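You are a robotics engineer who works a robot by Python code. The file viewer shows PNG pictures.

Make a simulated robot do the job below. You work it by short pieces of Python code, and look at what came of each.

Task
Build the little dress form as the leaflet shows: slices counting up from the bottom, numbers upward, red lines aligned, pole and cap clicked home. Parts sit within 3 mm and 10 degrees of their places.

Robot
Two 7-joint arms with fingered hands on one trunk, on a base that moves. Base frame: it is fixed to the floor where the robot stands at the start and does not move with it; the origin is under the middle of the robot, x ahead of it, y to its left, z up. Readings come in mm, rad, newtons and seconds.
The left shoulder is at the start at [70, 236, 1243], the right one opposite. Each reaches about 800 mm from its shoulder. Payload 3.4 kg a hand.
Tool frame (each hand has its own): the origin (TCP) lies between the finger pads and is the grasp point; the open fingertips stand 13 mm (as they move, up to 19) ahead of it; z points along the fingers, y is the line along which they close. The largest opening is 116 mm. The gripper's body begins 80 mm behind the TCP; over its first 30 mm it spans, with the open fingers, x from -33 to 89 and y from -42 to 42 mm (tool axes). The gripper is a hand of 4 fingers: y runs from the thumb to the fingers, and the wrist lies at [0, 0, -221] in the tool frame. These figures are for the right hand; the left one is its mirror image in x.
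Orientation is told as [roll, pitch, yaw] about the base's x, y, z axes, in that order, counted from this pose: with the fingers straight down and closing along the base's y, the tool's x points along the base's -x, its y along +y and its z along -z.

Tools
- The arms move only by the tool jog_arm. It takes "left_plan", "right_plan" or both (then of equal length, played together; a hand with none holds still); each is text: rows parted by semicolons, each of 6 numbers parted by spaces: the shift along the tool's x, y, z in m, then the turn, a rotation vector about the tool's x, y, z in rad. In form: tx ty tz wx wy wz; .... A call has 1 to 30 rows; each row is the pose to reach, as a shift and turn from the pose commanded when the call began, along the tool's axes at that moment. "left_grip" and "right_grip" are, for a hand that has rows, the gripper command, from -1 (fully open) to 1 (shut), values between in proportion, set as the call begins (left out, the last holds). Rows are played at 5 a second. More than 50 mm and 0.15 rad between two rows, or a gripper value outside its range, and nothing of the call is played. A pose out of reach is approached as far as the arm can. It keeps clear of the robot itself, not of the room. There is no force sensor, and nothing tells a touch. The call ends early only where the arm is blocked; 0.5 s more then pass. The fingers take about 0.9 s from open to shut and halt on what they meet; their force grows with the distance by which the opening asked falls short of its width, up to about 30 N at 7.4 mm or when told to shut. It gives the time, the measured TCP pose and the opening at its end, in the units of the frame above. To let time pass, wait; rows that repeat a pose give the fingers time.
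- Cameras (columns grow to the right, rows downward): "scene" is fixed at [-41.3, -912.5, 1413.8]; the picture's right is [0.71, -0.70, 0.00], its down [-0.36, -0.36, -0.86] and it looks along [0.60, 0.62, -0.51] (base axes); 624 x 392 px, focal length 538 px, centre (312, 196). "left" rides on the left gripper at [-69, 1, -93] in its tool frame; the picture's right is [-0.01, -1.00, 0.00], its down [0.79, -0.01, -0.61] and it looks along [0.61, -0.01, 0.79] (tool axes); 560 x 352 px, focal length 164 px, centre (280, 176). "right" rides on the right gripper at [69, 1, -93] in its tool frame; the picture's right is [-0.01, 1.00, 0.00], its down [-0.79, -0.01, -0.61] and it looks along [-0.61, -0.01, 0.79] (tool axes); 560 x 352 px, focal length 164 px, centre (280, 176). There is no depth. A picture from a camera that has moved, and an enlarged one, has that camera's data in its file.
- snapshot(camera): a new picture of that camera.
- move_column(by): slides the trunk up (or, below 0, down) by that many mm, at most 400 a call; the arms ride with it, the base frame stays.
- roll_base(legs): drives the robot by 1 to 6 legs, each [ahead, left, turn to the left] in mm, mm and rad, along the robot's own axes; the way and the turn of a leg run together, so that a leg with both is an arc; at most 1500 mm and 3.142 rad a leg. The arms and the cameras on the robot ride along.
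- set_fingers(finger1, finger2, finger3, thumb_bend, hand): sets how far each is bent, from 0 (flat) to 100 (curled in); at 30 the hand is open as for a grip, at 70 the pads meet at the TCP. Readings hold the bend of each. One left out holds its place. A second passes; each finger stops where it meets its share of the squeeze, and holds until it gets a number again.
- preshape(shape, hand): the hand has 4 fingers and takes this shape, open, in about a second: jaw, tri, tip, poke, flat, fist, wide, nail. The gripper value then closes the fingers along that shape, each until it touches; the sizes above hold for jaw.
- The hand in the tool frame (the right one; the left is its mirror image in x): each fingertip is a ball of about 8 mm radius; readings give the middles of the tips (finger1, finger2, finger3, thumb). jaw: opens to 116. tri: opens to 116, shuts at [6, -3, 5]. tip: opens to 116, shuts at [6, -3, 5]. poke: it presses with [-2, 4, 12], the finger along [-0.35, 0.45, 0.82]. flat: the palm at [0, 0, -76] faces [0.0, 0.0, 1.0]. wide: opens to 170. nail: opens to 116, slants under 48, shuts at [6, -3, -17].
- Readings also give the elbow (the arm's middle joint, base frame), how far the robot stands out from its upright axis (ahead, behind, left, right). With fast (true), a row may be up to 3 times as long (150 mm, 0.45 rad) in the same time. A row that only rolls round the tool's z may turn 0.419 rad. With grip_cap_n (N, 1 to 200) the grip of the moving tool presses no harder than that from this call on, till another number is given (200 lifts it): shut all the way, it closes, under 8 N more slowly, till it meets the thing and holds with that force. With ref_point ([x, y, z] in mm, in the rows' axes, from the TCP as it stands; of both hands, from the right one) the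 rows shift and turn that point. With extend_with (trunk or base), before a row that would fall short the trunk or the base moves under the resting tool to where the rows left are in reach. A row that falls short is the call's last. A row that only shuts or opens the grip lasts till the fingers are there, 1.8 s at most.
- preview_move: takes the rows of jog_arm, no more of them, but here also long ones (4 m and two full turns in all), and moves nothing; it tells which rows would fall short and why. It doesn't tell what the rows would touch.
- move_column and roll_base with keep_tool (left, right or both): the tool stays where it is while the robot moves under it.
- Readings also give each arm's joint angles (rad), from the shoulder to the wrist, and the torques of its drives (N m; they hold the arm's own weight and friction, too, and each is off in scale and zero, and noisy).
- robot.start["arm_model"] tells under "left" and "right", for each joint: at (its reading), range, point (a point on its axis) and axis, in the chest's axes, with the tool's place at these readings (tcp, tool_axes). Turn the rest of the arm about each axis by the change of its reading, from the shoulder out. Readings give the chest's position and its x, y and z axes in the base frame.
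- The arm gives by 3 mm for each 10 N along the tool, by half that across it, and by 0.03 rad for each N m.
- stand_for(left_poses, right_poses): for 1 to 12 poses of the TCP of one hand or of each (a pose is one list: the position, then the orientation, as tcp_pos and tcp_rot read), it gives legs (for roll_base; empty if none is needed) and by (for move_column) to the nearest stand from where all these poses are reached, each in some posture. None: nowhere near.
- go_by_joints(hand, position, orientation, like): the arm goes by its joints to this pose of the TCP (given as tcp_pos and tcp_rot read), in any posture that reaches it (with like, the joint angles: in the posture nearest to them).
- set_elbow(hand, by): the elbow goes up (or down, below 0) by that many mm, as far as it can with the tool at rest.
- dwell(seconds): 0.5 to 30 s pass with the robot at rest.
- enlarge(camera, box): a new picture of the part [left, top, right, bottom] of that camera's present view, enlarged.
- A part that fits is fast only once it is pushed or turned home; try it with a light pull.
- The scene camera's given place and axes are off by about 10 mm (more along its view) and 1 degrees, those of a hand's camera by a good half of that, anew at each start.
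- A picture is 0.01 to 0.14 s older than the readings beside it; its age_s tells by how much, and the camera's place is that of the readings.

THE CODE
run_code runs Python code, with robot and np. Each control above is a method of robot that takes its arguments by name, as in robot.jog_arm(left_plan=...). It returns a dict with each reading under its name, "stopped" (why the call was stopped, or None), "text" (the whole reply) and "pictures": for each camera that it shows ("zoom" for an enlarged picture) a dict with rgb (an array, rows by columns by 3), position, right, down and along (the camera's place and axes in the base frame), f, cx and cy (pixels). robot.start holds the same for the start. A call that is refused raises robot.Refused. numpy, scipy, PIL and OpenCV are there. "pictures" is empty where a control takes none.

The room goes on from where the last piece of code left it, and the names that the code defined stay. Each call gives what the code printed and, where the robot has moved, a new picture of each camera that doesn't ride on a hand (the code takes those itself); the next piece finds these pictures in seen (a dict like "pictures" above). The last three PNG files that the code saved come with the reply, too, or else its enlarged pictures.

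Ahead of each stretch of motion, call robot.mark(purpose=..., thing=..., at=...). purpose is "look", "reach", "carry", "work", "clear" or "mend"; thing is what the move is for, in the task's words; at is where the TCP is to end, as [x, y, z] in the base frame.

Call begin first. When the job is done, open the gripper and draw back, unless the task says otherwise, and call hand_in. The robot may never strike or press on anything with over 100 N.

Request:
begin()

```text
The code runs in /workdir/runs/start0.
clock: 0.0
left_tcp_pos: [409.4, 33.8, 1128.2]
left_tcp_rot: [0.002, -0.001, 0.001]
left_opening: 115.8
left_shape: jaw
left_bend: [30.0, 30.0, 30.0, 30.0]
left_fingertips: [[-18.8, 66.4, 5.0], [19.9, 66.2, 5.0], [19.3, -66.5, 5.3], [-18.7, -65.9, 4.3]]
left_joint angles: [1.609, 0.396, -1.281, 1.785, -1.47, 1.859, -0.162]
left_joint torques: [10.49, -0.06, 5.12, -0.3, 0.04, -0.07, 0.0]
left_elbow: [330.2, 317.7, 1260.5]
right_tcp_pos: [324.5, -345.6, 1130.5]
right_tcp_rot: [0.001, 0.001, 0.0]
right_opening: 115.9
right_shape: jaw
right_bend: [30.0, 30.0, 30.0, 30.0]
right_fingertips: [[19.1, 65.4, 5.3], [-18.7, 65.3, 5.3], [-19.1, -66.4, 5.2], [18.9, -65.6, 5.5]]
right_joint angles: [0.511, 1.785, -0.183, 2.272, -1.208, 1.7, 2.22]
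right_joint torques: [3.7, 6.17, 4.55, -1.9, -0.01, 0.04, 0.02]
right_elbow: [70.5, -504.2, 1304.7]
trunk travel left (down, up): [-750.0, 190.0]
robot x, y, heading: [-1.5, 4.2, 0.006]
stands out: [506.0, 263.0, 378.0, 578.0]
chest position: [1.9, -1.7, 1243.0]
chest axes: [[1.0, 0.0, -0.0022], [0.0, 1.0, 0.0012], [0.0022, -0.0012, 1.0]]
at 0 s; pictures: scene
```

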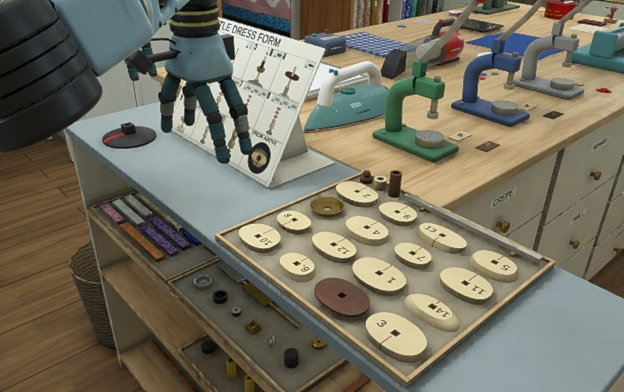

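```python
import numpy as np, json
from PIL import Image
print(robot.start.keys())
print(robot.start['arm_model'])
def save(p,name,scale=1):
    im=Image.fromarray(p['rgb'])
    if scale!=1: im=im.resize((int(im.width*scale),int(im.height*scale)),Image.LANCZOS)
    im.save(name)
r=robot.snapshot(camera='left'); print(r['text']); pl=r['pictures']['left']; save(pl,'left0.png',2)
r=robot.snapshot(camera='right'); pr=r['pictures']['right']; save(pr,'right0.png',2)
r=robot.enlarge(camera='scene',box=[160,10,340,200]); print(r['text']); pz=r['pictures']['zoom']; save(pz,'z0.png'); print(pz['rgb'].shape,{k:v for k,v in pz.items() if k!='rgb'})
```

```text
dict_keys(['stopped', 'text', 'clock', 'left_tcp_pos', 'left_tcp_rot', 'left_opening', 'left_shape', 'left_bend', 'left_fingertips', 'left_joint angles', 'left_joint torques', 'left_elbow', 'right_tcp_pos', 'right_tcp_rot', 'right_opening', 'right_shape', 'right_bend', 'right_fingertips', 'right_joint angles', 'right_joint torques', 'right_elbow', 'trunk travel left (down, up)', 'robot x, y, heading', 'stands out', 'chest position', 'chest axes', 'pictures', 'arm_model'])
{'left': {'at': [1.60902, 0.39671, -1.2816, 1.78565, -1.46957, 1.85912, -0.16232], 'range': [[-1.15192, 2.96706], [-0.40143, 2.56563], [-2.56563, 2.56563], [0.03491, 2.51327], [-2.86234, 2.86234], [-2.00713, 2.00713], [-3.00197, 3.00197]], 'point': [[67.3, 170.6, 0.0], [67.3, 237.5, 0.0], [142.9, 269.2, 3.0], [329.7, 317.9, 18.7], [372.6, 231.4, 49.3], [404.3, 36.3, 108.4], [404.5, 36.2, 53.4]], 'axis': [[0.0, -1.0, 0.0012], [-0.0405, 0.0012, 0.9992], [-0.9216, -0.3864, -0.0369], [0.1488, -0.2641, -0.9529], [-0.1538, 0.9458, -0.2861], [0.9869, 0.1614, 0.0033], [-0.0035, 0.0014, 1.0]], 'slides': [False, False, False, False, False, False, False], 'tcp': [405.1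, 35.9, -113.0], 'tool_axes': [[-1.0, 0.0002, -0.0035], [0.0002, 1.0, -0.0014], [0.0035, -0.0014, -1.0]]}, 'right': {'at': [0.51191, 1.78582, -0.18413, 2.27172, -1.20847, 1.69943, 2.22093], 'range': [[-1.15192, 2.96706], [-0.40143, 2.56563], [-2.56563, 2.56563], [0.03491, 2.51327], [-2.86234, 2.86234], [-2.00713, 2.00713], [-3.00197, 3.00197]], 'point': [[67.3, -167.7, 0.4], [67.3, -234.6, 0.5], [58.7, -314.8, 15.8], [65.7, -502.9, 61.0], [157.5, -466.7, 83.8], [320.3, -342.8, 110.6], [320.5, -342.8, 55.6]], 'axis': [[0.0, -1.0, 0.0012], [-0.8708, -0.0006, -0.4917], [-0.1049, -0.9768, 0.1869], [-0.3129, 0.2108, 0.9261], [0.789, 0.6004, 0.1299], [-0.6053, 0.796, -0.003], [0.0032, -0.0013, -1.0]], 'slides': [False, False, False, False, False, False, False], 'tcp': [321.0, -343.1, -110.8], 'tool_axes': [[-1.0, 0.0, -0.0032], [0.0, 1.0, -0.0013], [0.0032, -0.0013, -1.0]]}}
taken
2.06 times; it has an f, cx and cy of its own
(392, 624, 3) {'position': array([ -41.3, -912.5, 1413.8]), 'right': array([ 0.7146, -0.6995,  0.    ]), 'down': array([-0.3552, -0.3628, -0.8615]), 'along': array([ 0.6026,  0.6156, -0.5078]), 'f': 1111.0, 'cx': 439.9, 'cy': 383.7, 'age_s': 0.084}
at 0 s; pictures: left0.png, right0.png, z0.png
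```

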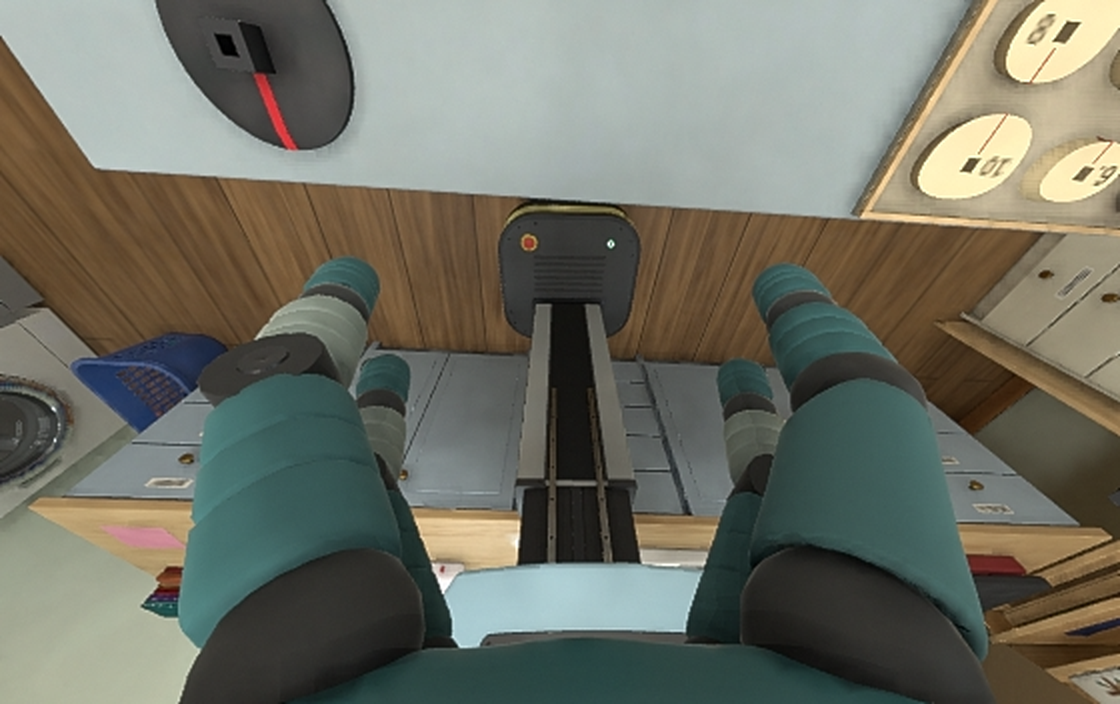

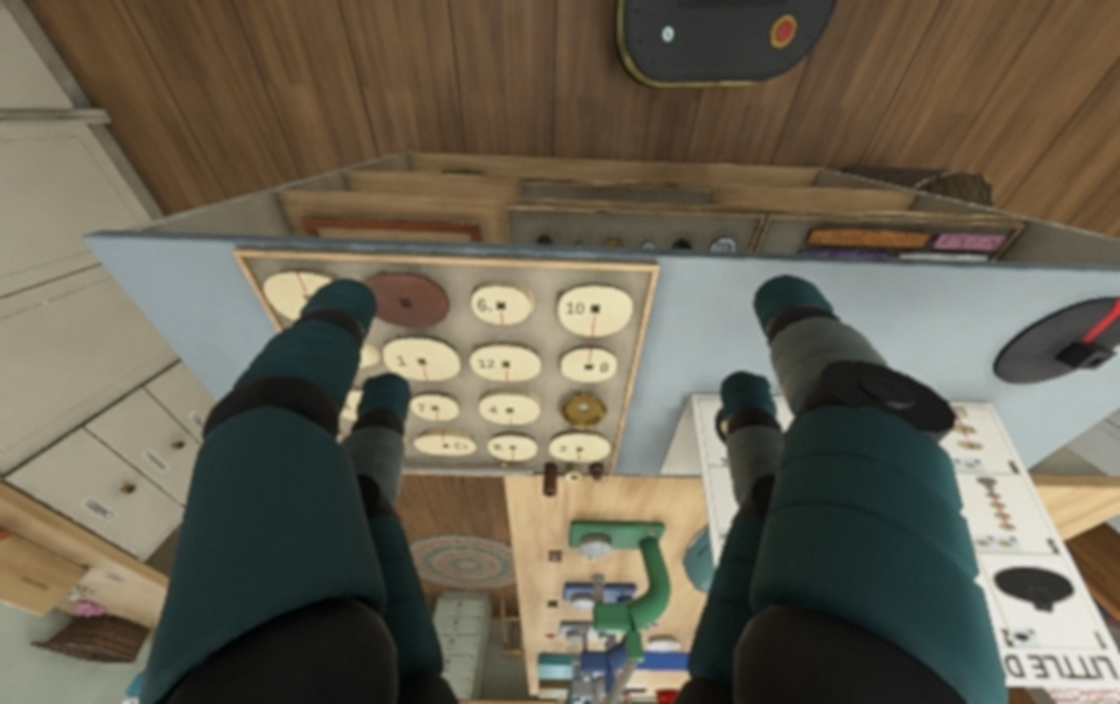

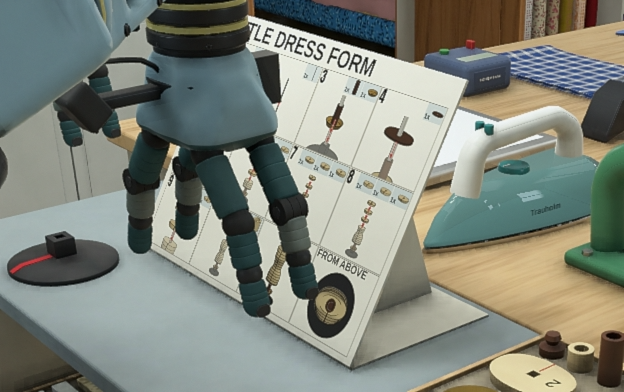

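```python
def zoom(cam,box,name=None,scale=1):
    r=robot.enlarge(camera=cam,box=box); p=r['pictures']['zoom']
    if name: save(p,name,scale)
    return p
a=zoom('scene',[230,35,334,100],'z1.png',2)
b=zoom('scene',[215,80,319,145],'z2.png',2)
c=zoom('scene',[195,125,299,190],'z3.png',2)
```

```text
at 0 s; pictures: z1.png, z2.png, z3.png
```

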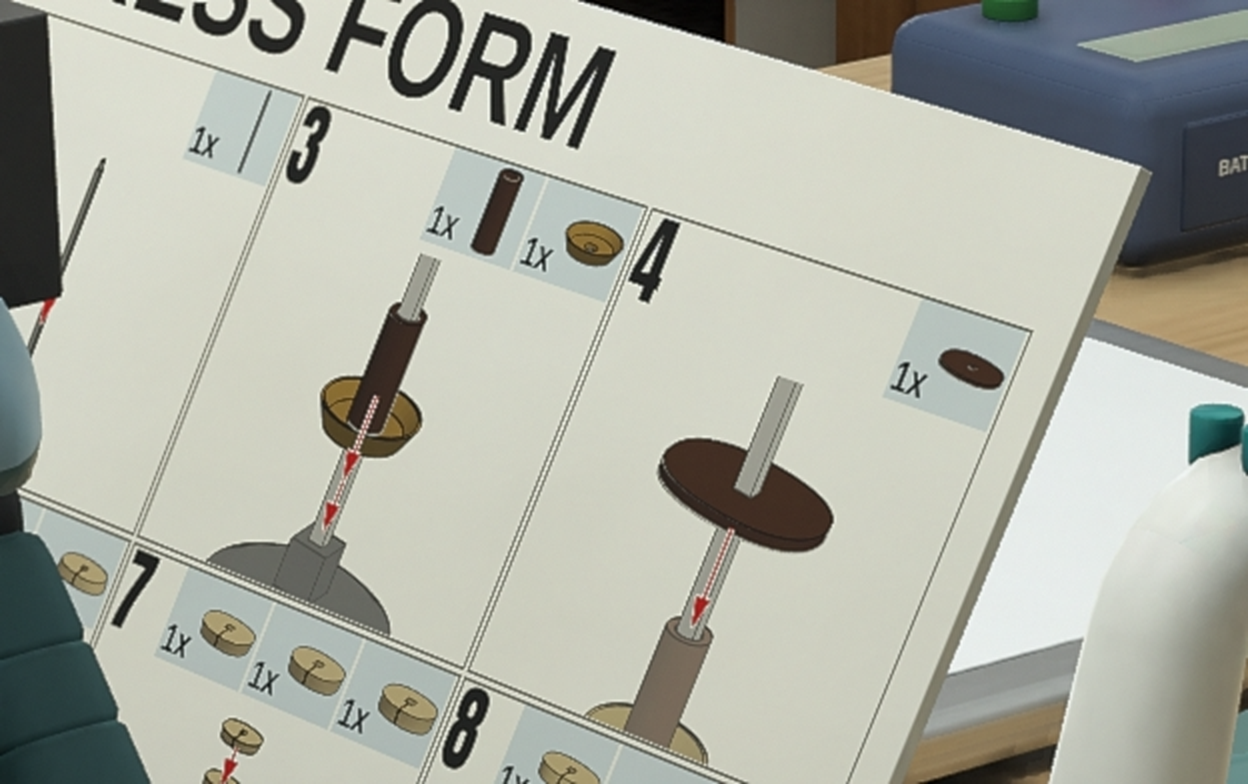

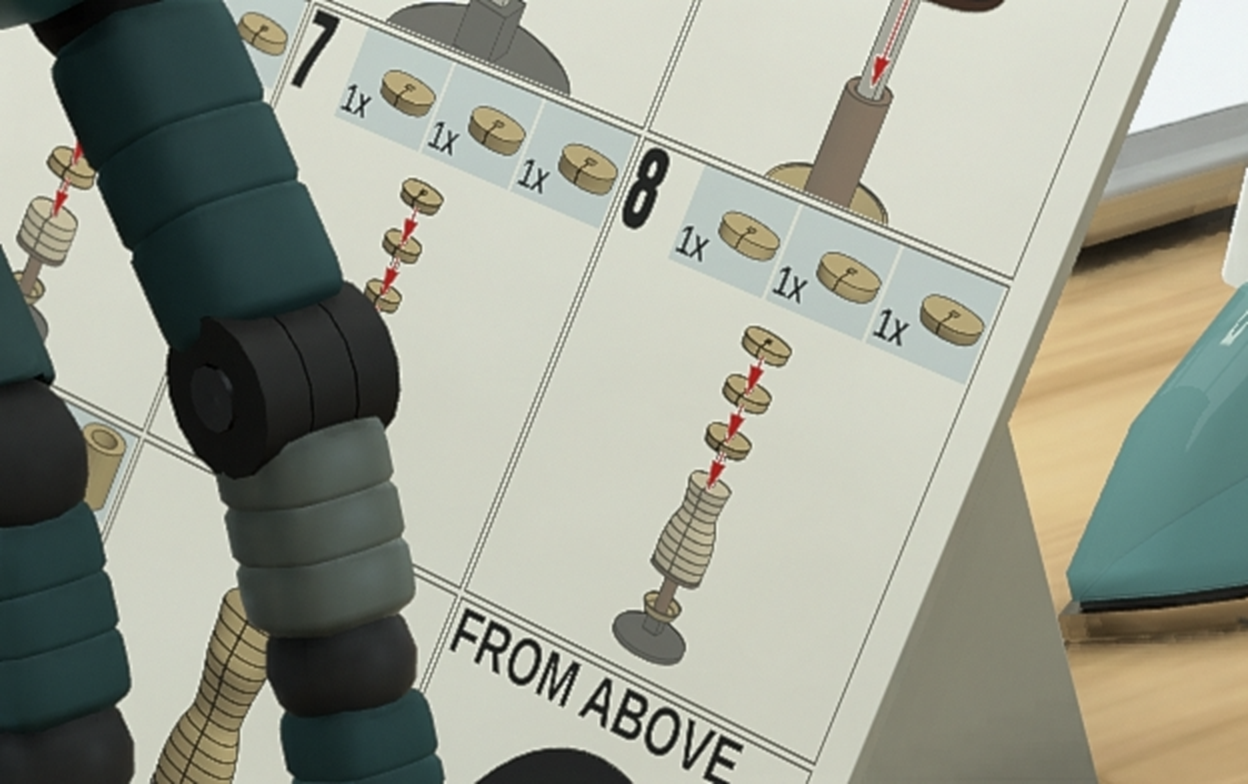

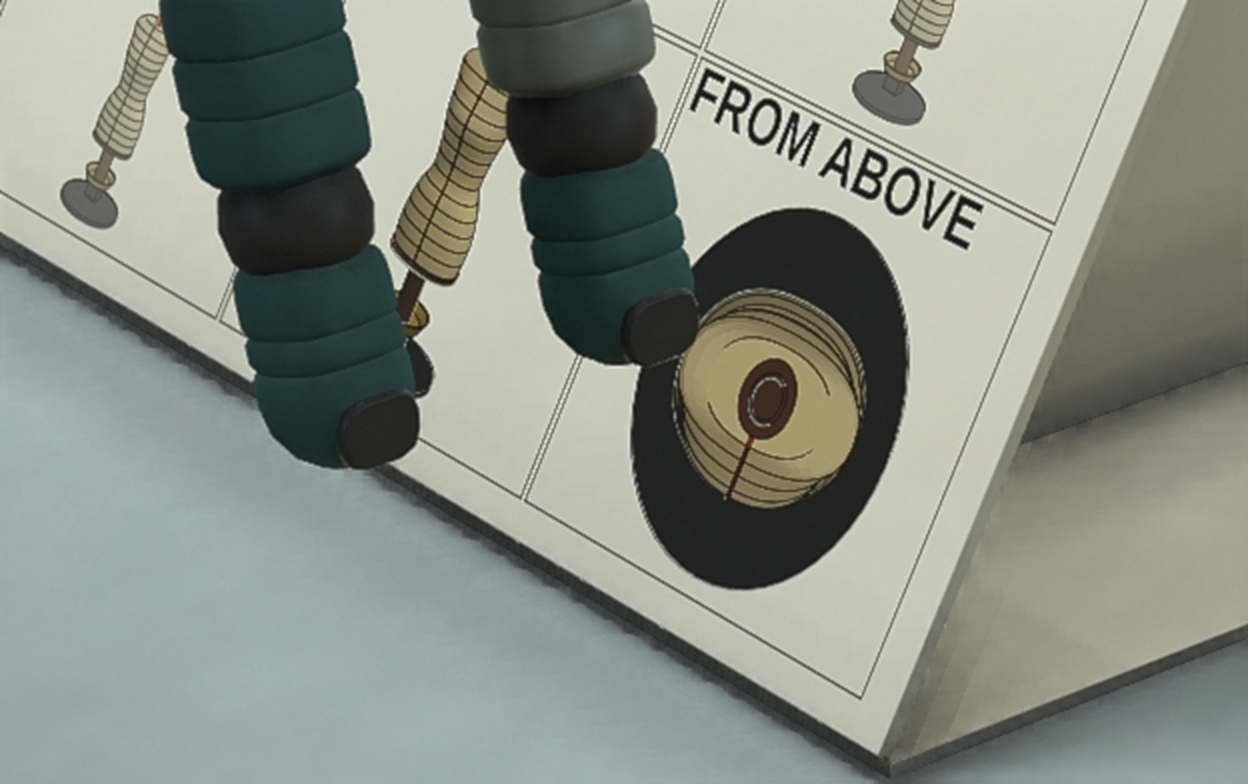

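```python
a=zoom('scene',[210,160,420,292],'z1.png',2)
b=zoom('scene',[350,170,560,302],'z2.png',2)
c=zoom('scene',[280,255,490,387],'z3.png',2)
```

```text
at 0 s; pictures: z1.png, z2.png, z3.png
```

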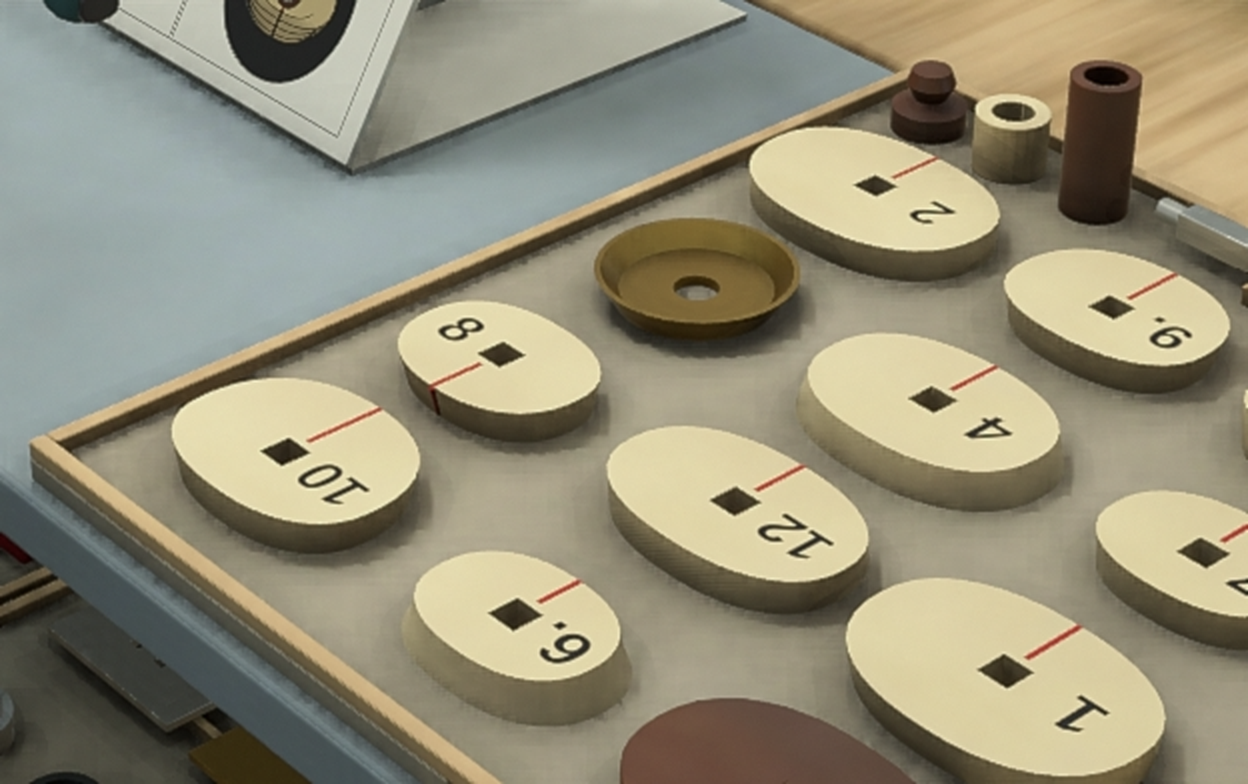

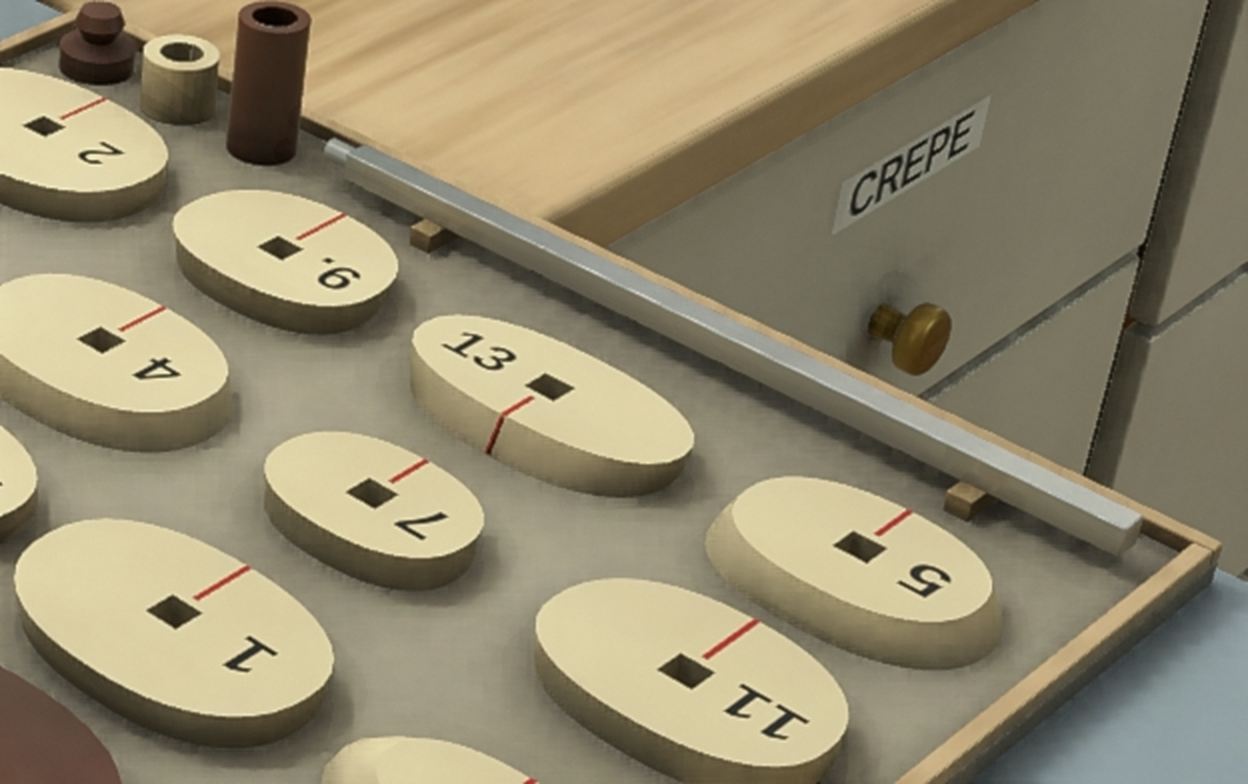

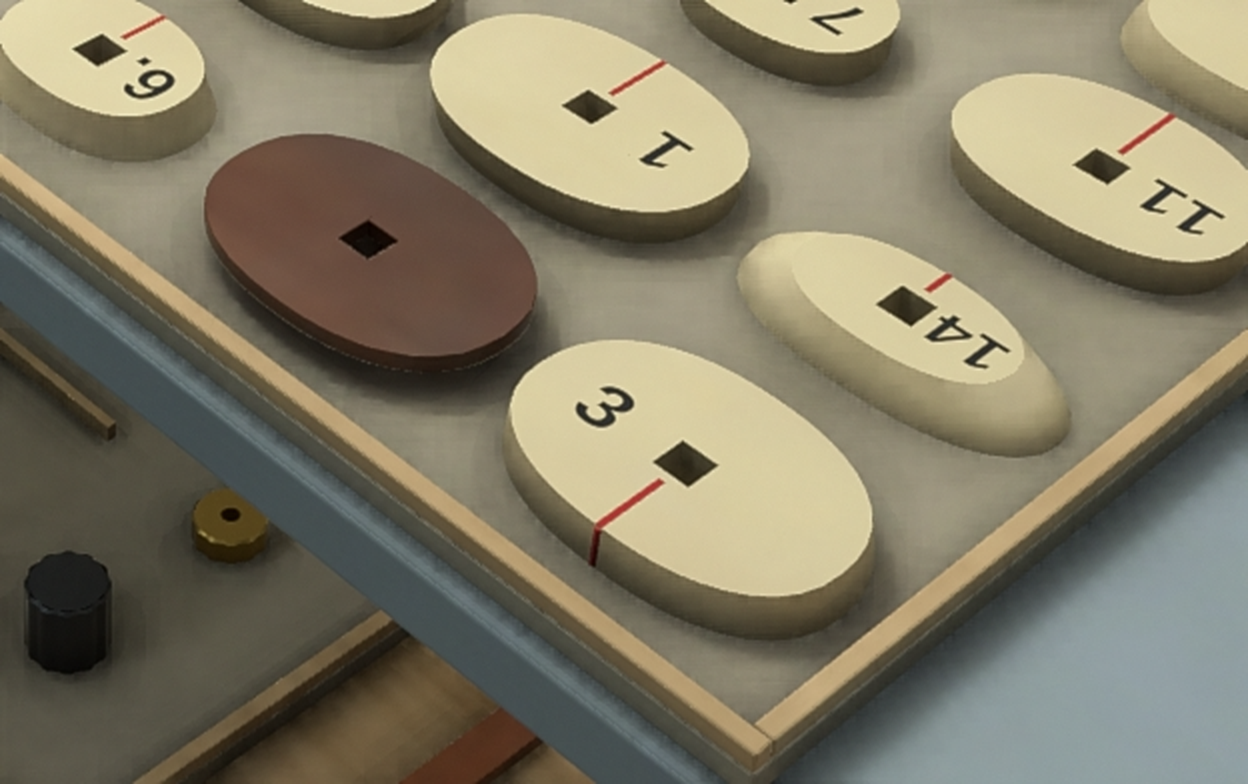

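```python
a=zoom('scene',[80,100,184,165],'z1.png',2)
b=zoom('right',[410,190,560,352],None)
Image.fromarray(b['rgb'][::-1,::-1]).resize((1120*1,704*1),Image.LANCZOS).save('z2.png')
c=zoom('scene',[150,70,254,170],'z3.png',2)
```

```text
at 0 s; pictures: z1.png, z2.png, z3.png
```

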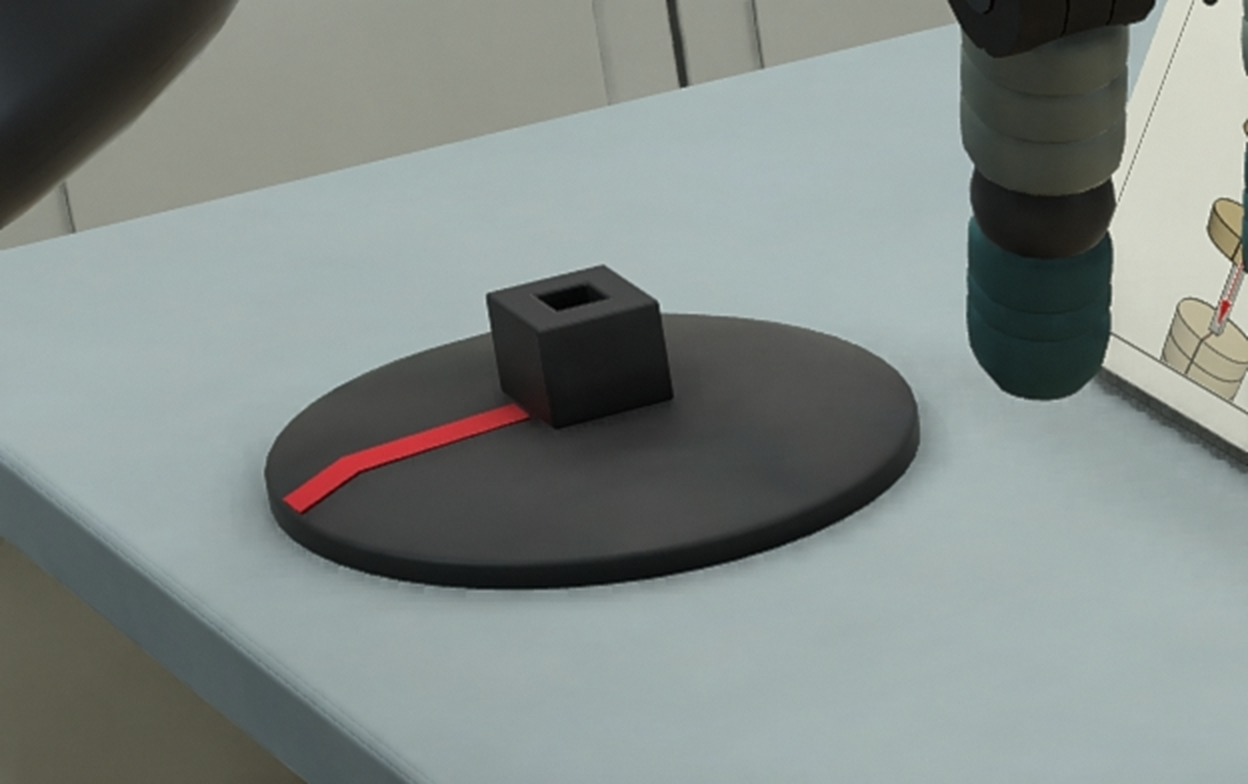

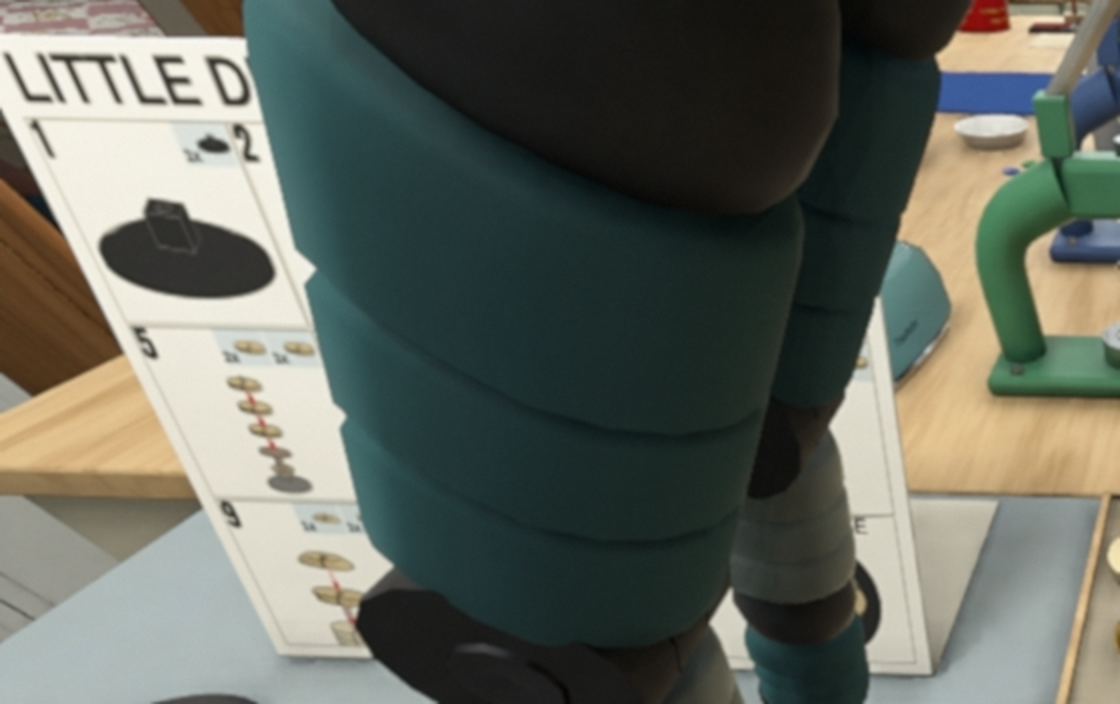

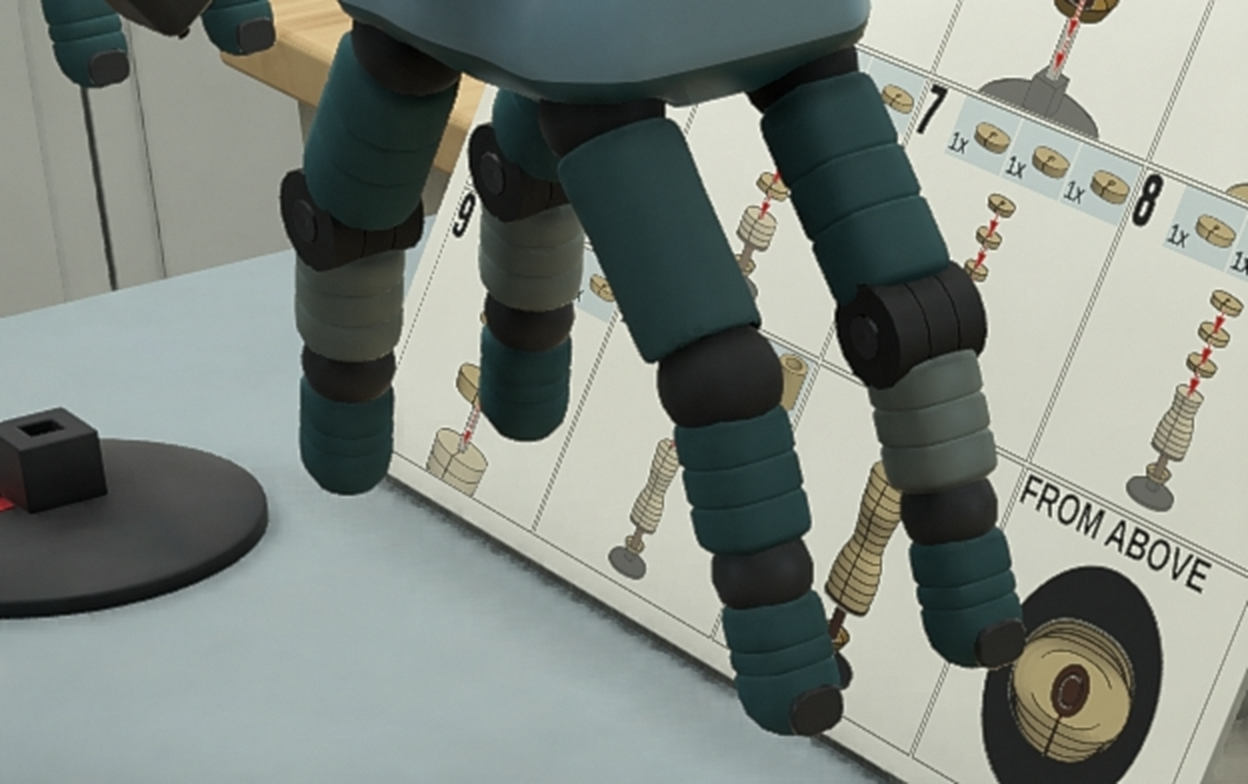

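```python
import cv2
from scipy.spatial.transform import Rotation as Rot
from scipy.optimize import least_squares
np.set_printoptions(precision=3,suppress=True,linewidth=150)
def ray(p,u,v):
    d=np.array(p['along'])+np.array(p['right'])*(u-p['cx'])/p['f']+np.array(p['down'])*(v-p['cy'])/p['f']
    return np.array(p['position'],float),d/np.linalg.norm(d)
def onz(p,u,v,z):
    o,d=ray(p,u,v); return o+d*(z-o[2])/d[2]
def proj(p,X):
    X=np.asarray(X,float)-np.array(p['position']); z=X@np.array(p['along'])
    return np.stack([p['cx']+p['f']*(X@np.array(p['right']))/z,p['cy']+p['f']*(X@np.array(p['down']))/z],-1)
def tri(rays):
    A=np.zeros((3,3));b=np.zeros(3)
    for o,d in rays:
        M=np.eye(3)-np.outer(d,d);A+=M;b+=M@o
    X=np.linalg.solve(A,b)
    return X,[np.linalg.norm((np.eye(3)-np.outer(d,d))@(X-o)) for o,d in rays]
print({k:v for k,v in pl.items() if k!='rgb'});print({k:v for k,v in pr.items() if k!='rgb'})
R0a=zoom('right',[160,120,340,250],'z1.png',2)
L0a=zoom('left',[420,0,560,125],'z2.png',2)
L0b=zoom('left',[60,0,200,88],'z3.png',2)
for p in (R0a,L0a,L0b): print(p['f'],p['cx'],p['cy'],p['rgb'].shape)
```

```text
{'position': array([ 478.1,   35.5, 1221.2]), 'right': array([ 0.009, -1.   , -0.003]), 'down': array([-0.795, -0.009,  0.607]), 'along': array([-0.607, -0.003, -0.795]), 'f': 164.0, 'cx': 280.0, 'cy': 176.0, 'age_s': 0.09}
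{'position': array([ 257.5, -345.4, 1224.6]), 'right': array([0.009, 1.   , 0.001]), 'down': array([ 0.794, -0.008,  0.608]), 'along': array([ 0.607, -0.004, -0.794]), 'f': 164.0, 'cx': 280.0, 'cy': 176.0, 'age_s': 0.104}
444.0 361.2 151.6 (352, 560, 3)
461.8 -228.5 495.6 (352, 560, 3)
655.9 880.0 704.0 (352, 560, 3)
at 0 s; pictures: z1.png, z2.png, z3.png
```

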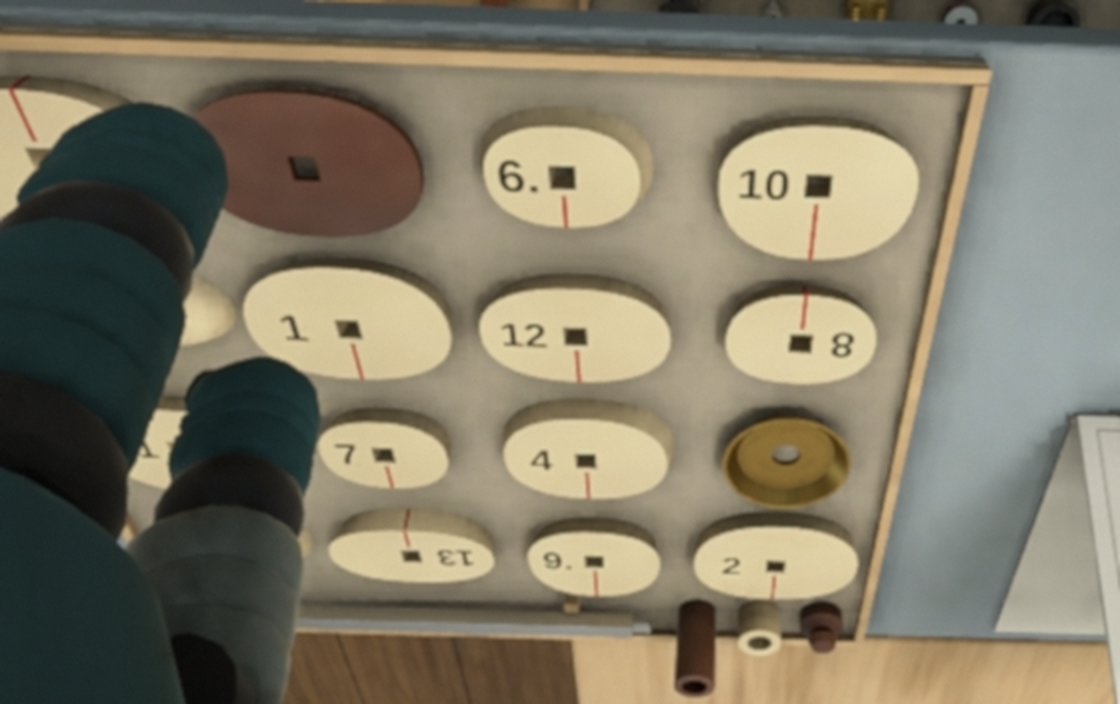

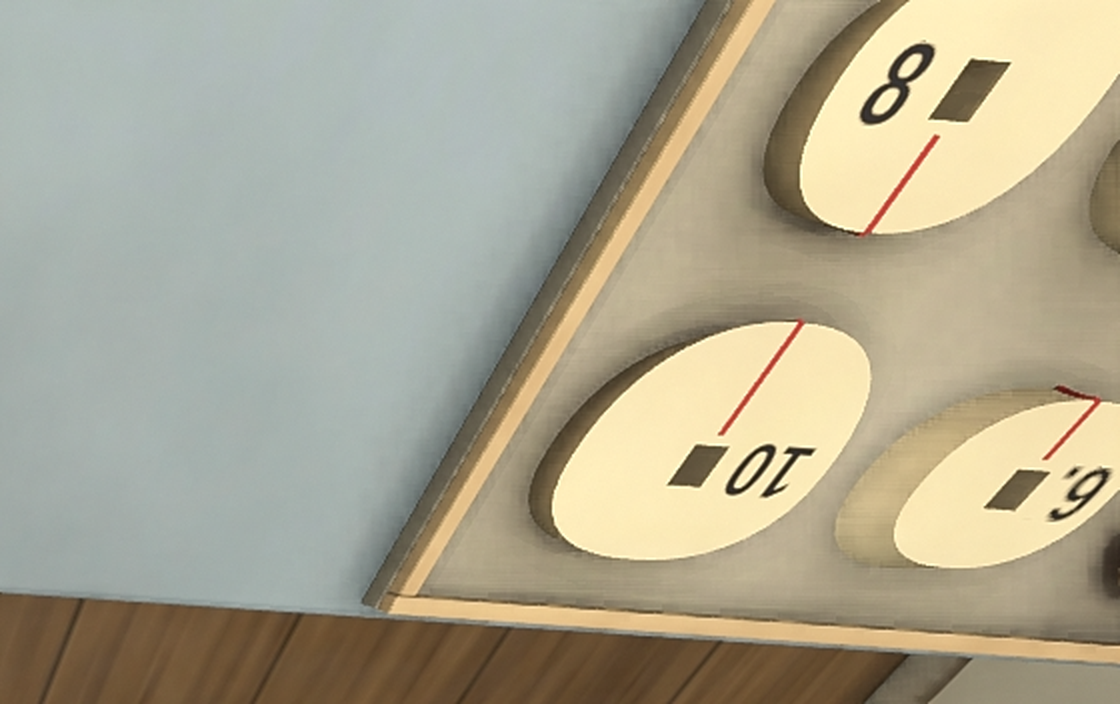

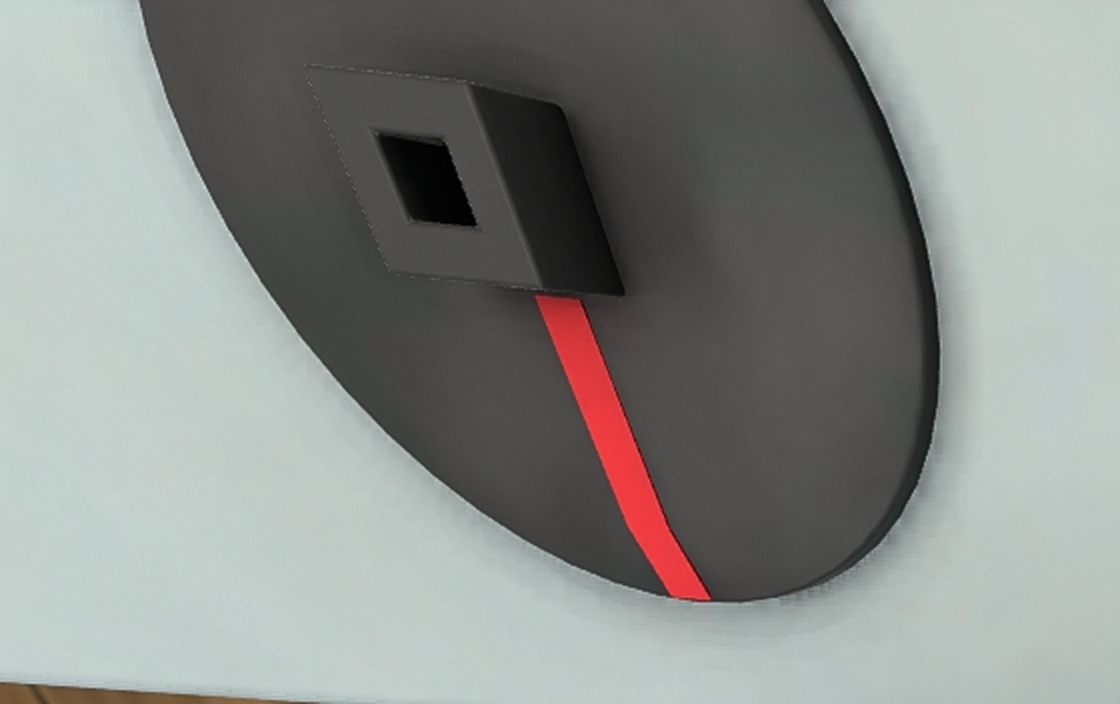

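```python
import time, pickle
SIZE={'scene':(624,392,538.),'left':(560,352,164.),'right':(560,352,164.)}
def mosaic(cam,box,S=6):
    W,H,f0=SIZE[cam]
    tw,th=W/S,H/S
    l,t,r,b=box
    nx=max(1,int(np.ceil((r-l)/(tw-2)))); ny=max(1,int(np.ceil((b-t)/(th-2))))
    out=np.zeros((int((b-t)*S),int((r-l)*S),3),np.uint8)
    meta=None
    for j in range(ny):
        for i in range(nx):
            x0=min(l+i*(tw-2),W-tw) if nx>1 else min(l,W-tw); y0=min(t+j*(th-2),H-th)
            p=robot.enlarge(camera=cam,box=[float(x0),float(y0),float(x0+tw),float(y0+th)])['pictures']['zoom']
            if meta is None:
                meta={k:v for k,v in p.items() if k!='rgb'}
                meta['f']=f0*S; meta['cx']=(W/2-l)*S; meta['cy']=(H/2-t)*S
            s=meta['f']/p['f']
            # continuous coords (pixel centre at +0.5)
            M=np.array([[s,0,meta['cx']-s*p['cx']+0.5*s-0.5],[0,s,meta['cy']-s*p['cy']+0.5*s-0.5]])
            w=cv2.warpAffine(p['rgb'],M,(out.shape[1],out.shape[0]),flags=cv2.INTER_LINEAR)
            m=np.zeros(p['rgb'].shape[:2],np.uint8); m[2:-2,2:-2]=255
            if x0<=0: m[2:-2,:2]=255
            m=cv2.warpAffine(m,M,(out.shape[1],out.shape[0]),flags=cv2.INTER_NEAREST)
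            out[m>0]=w[m>0]
    meta['rgb']=out; meta['cam']=cam
    return meta
t=time.time()
p=robot.enlarge(camera='scene',box=[100,100,204,165.33])['pictures']['zoom']; print(p['f'],p['cx'],p['cy'],time.time()-t)
p=robot.enlarge(camera='left',box=[100.5,100.5,100.5+93.33,100.5+58.67])['pictures']['zoom']; print({k:v for k,v in p.items() if k!='rgb'},time.time()-t)
S0=mosaic('scene',[60,0,570,392]); print(time.time()-t)
save(S0,'S0.png',0.5)
```

```text
3231.0 1272.0 576.1 0.9896090030670166
{'position': array([ 478.1,   35.5, 1221.2]), 'right': array([ 0.009, -1.   , -0.003]), 'down': array([-0.795, -0.009,  0.607]), 'along': array([-0.607, -0.003, -0.795]), 'f': 983.3, 'cx': 1076.6, 'cy': 452.7, 'age_s': 0.09} 1.5452830791473389
32.09447407722473
at 0 s; pictures: S0.png
```

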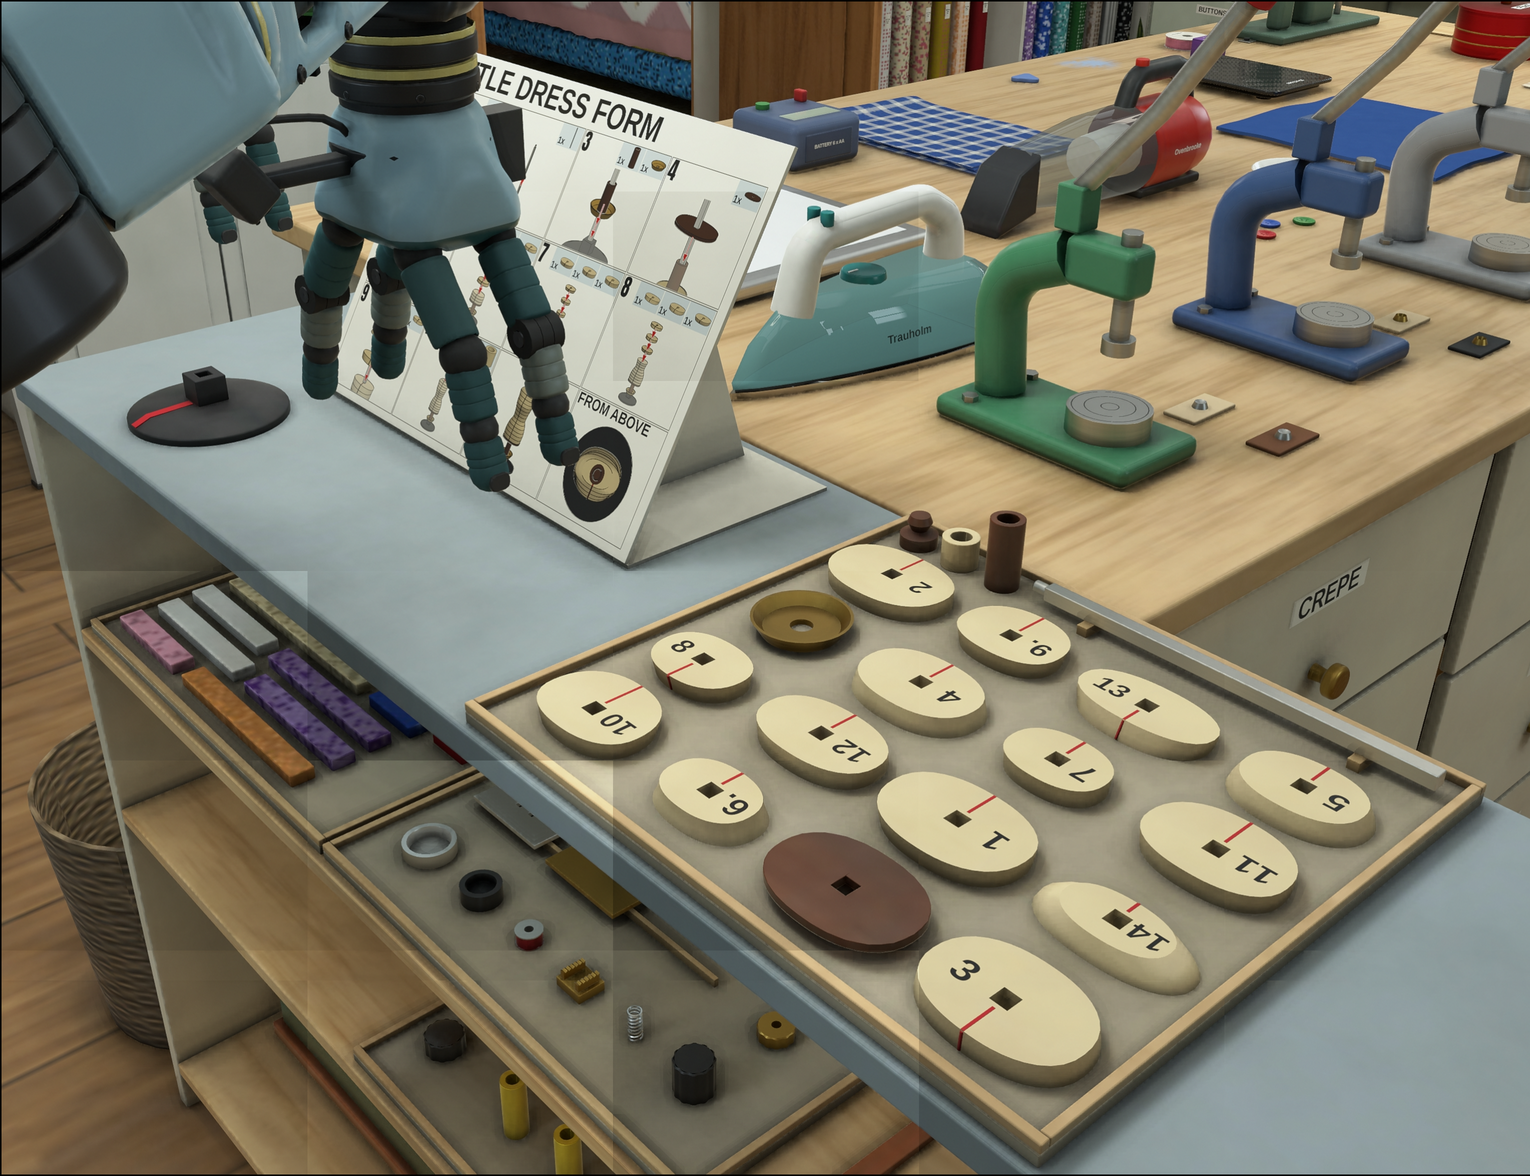

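```python
SIZE={'scene':(624,392,538.5),'left':(560,352,163.88),'right':(560,352,163.88)}
R0=mosaic('right',[100,100,560,352]); save(R0,'R0.png',0.5)
L0=mosaic('left',[0,0,560,215]); save(L0,'L0.png',0.5)
st0={k:v for k,v in robot.start.items() if k not in('pictures',)}
pickle.dump((S0,R0,L0,st0),open('m0.pkl','wb'))
```

```text
at 0 s; pictures: R0.png, L0.png
```

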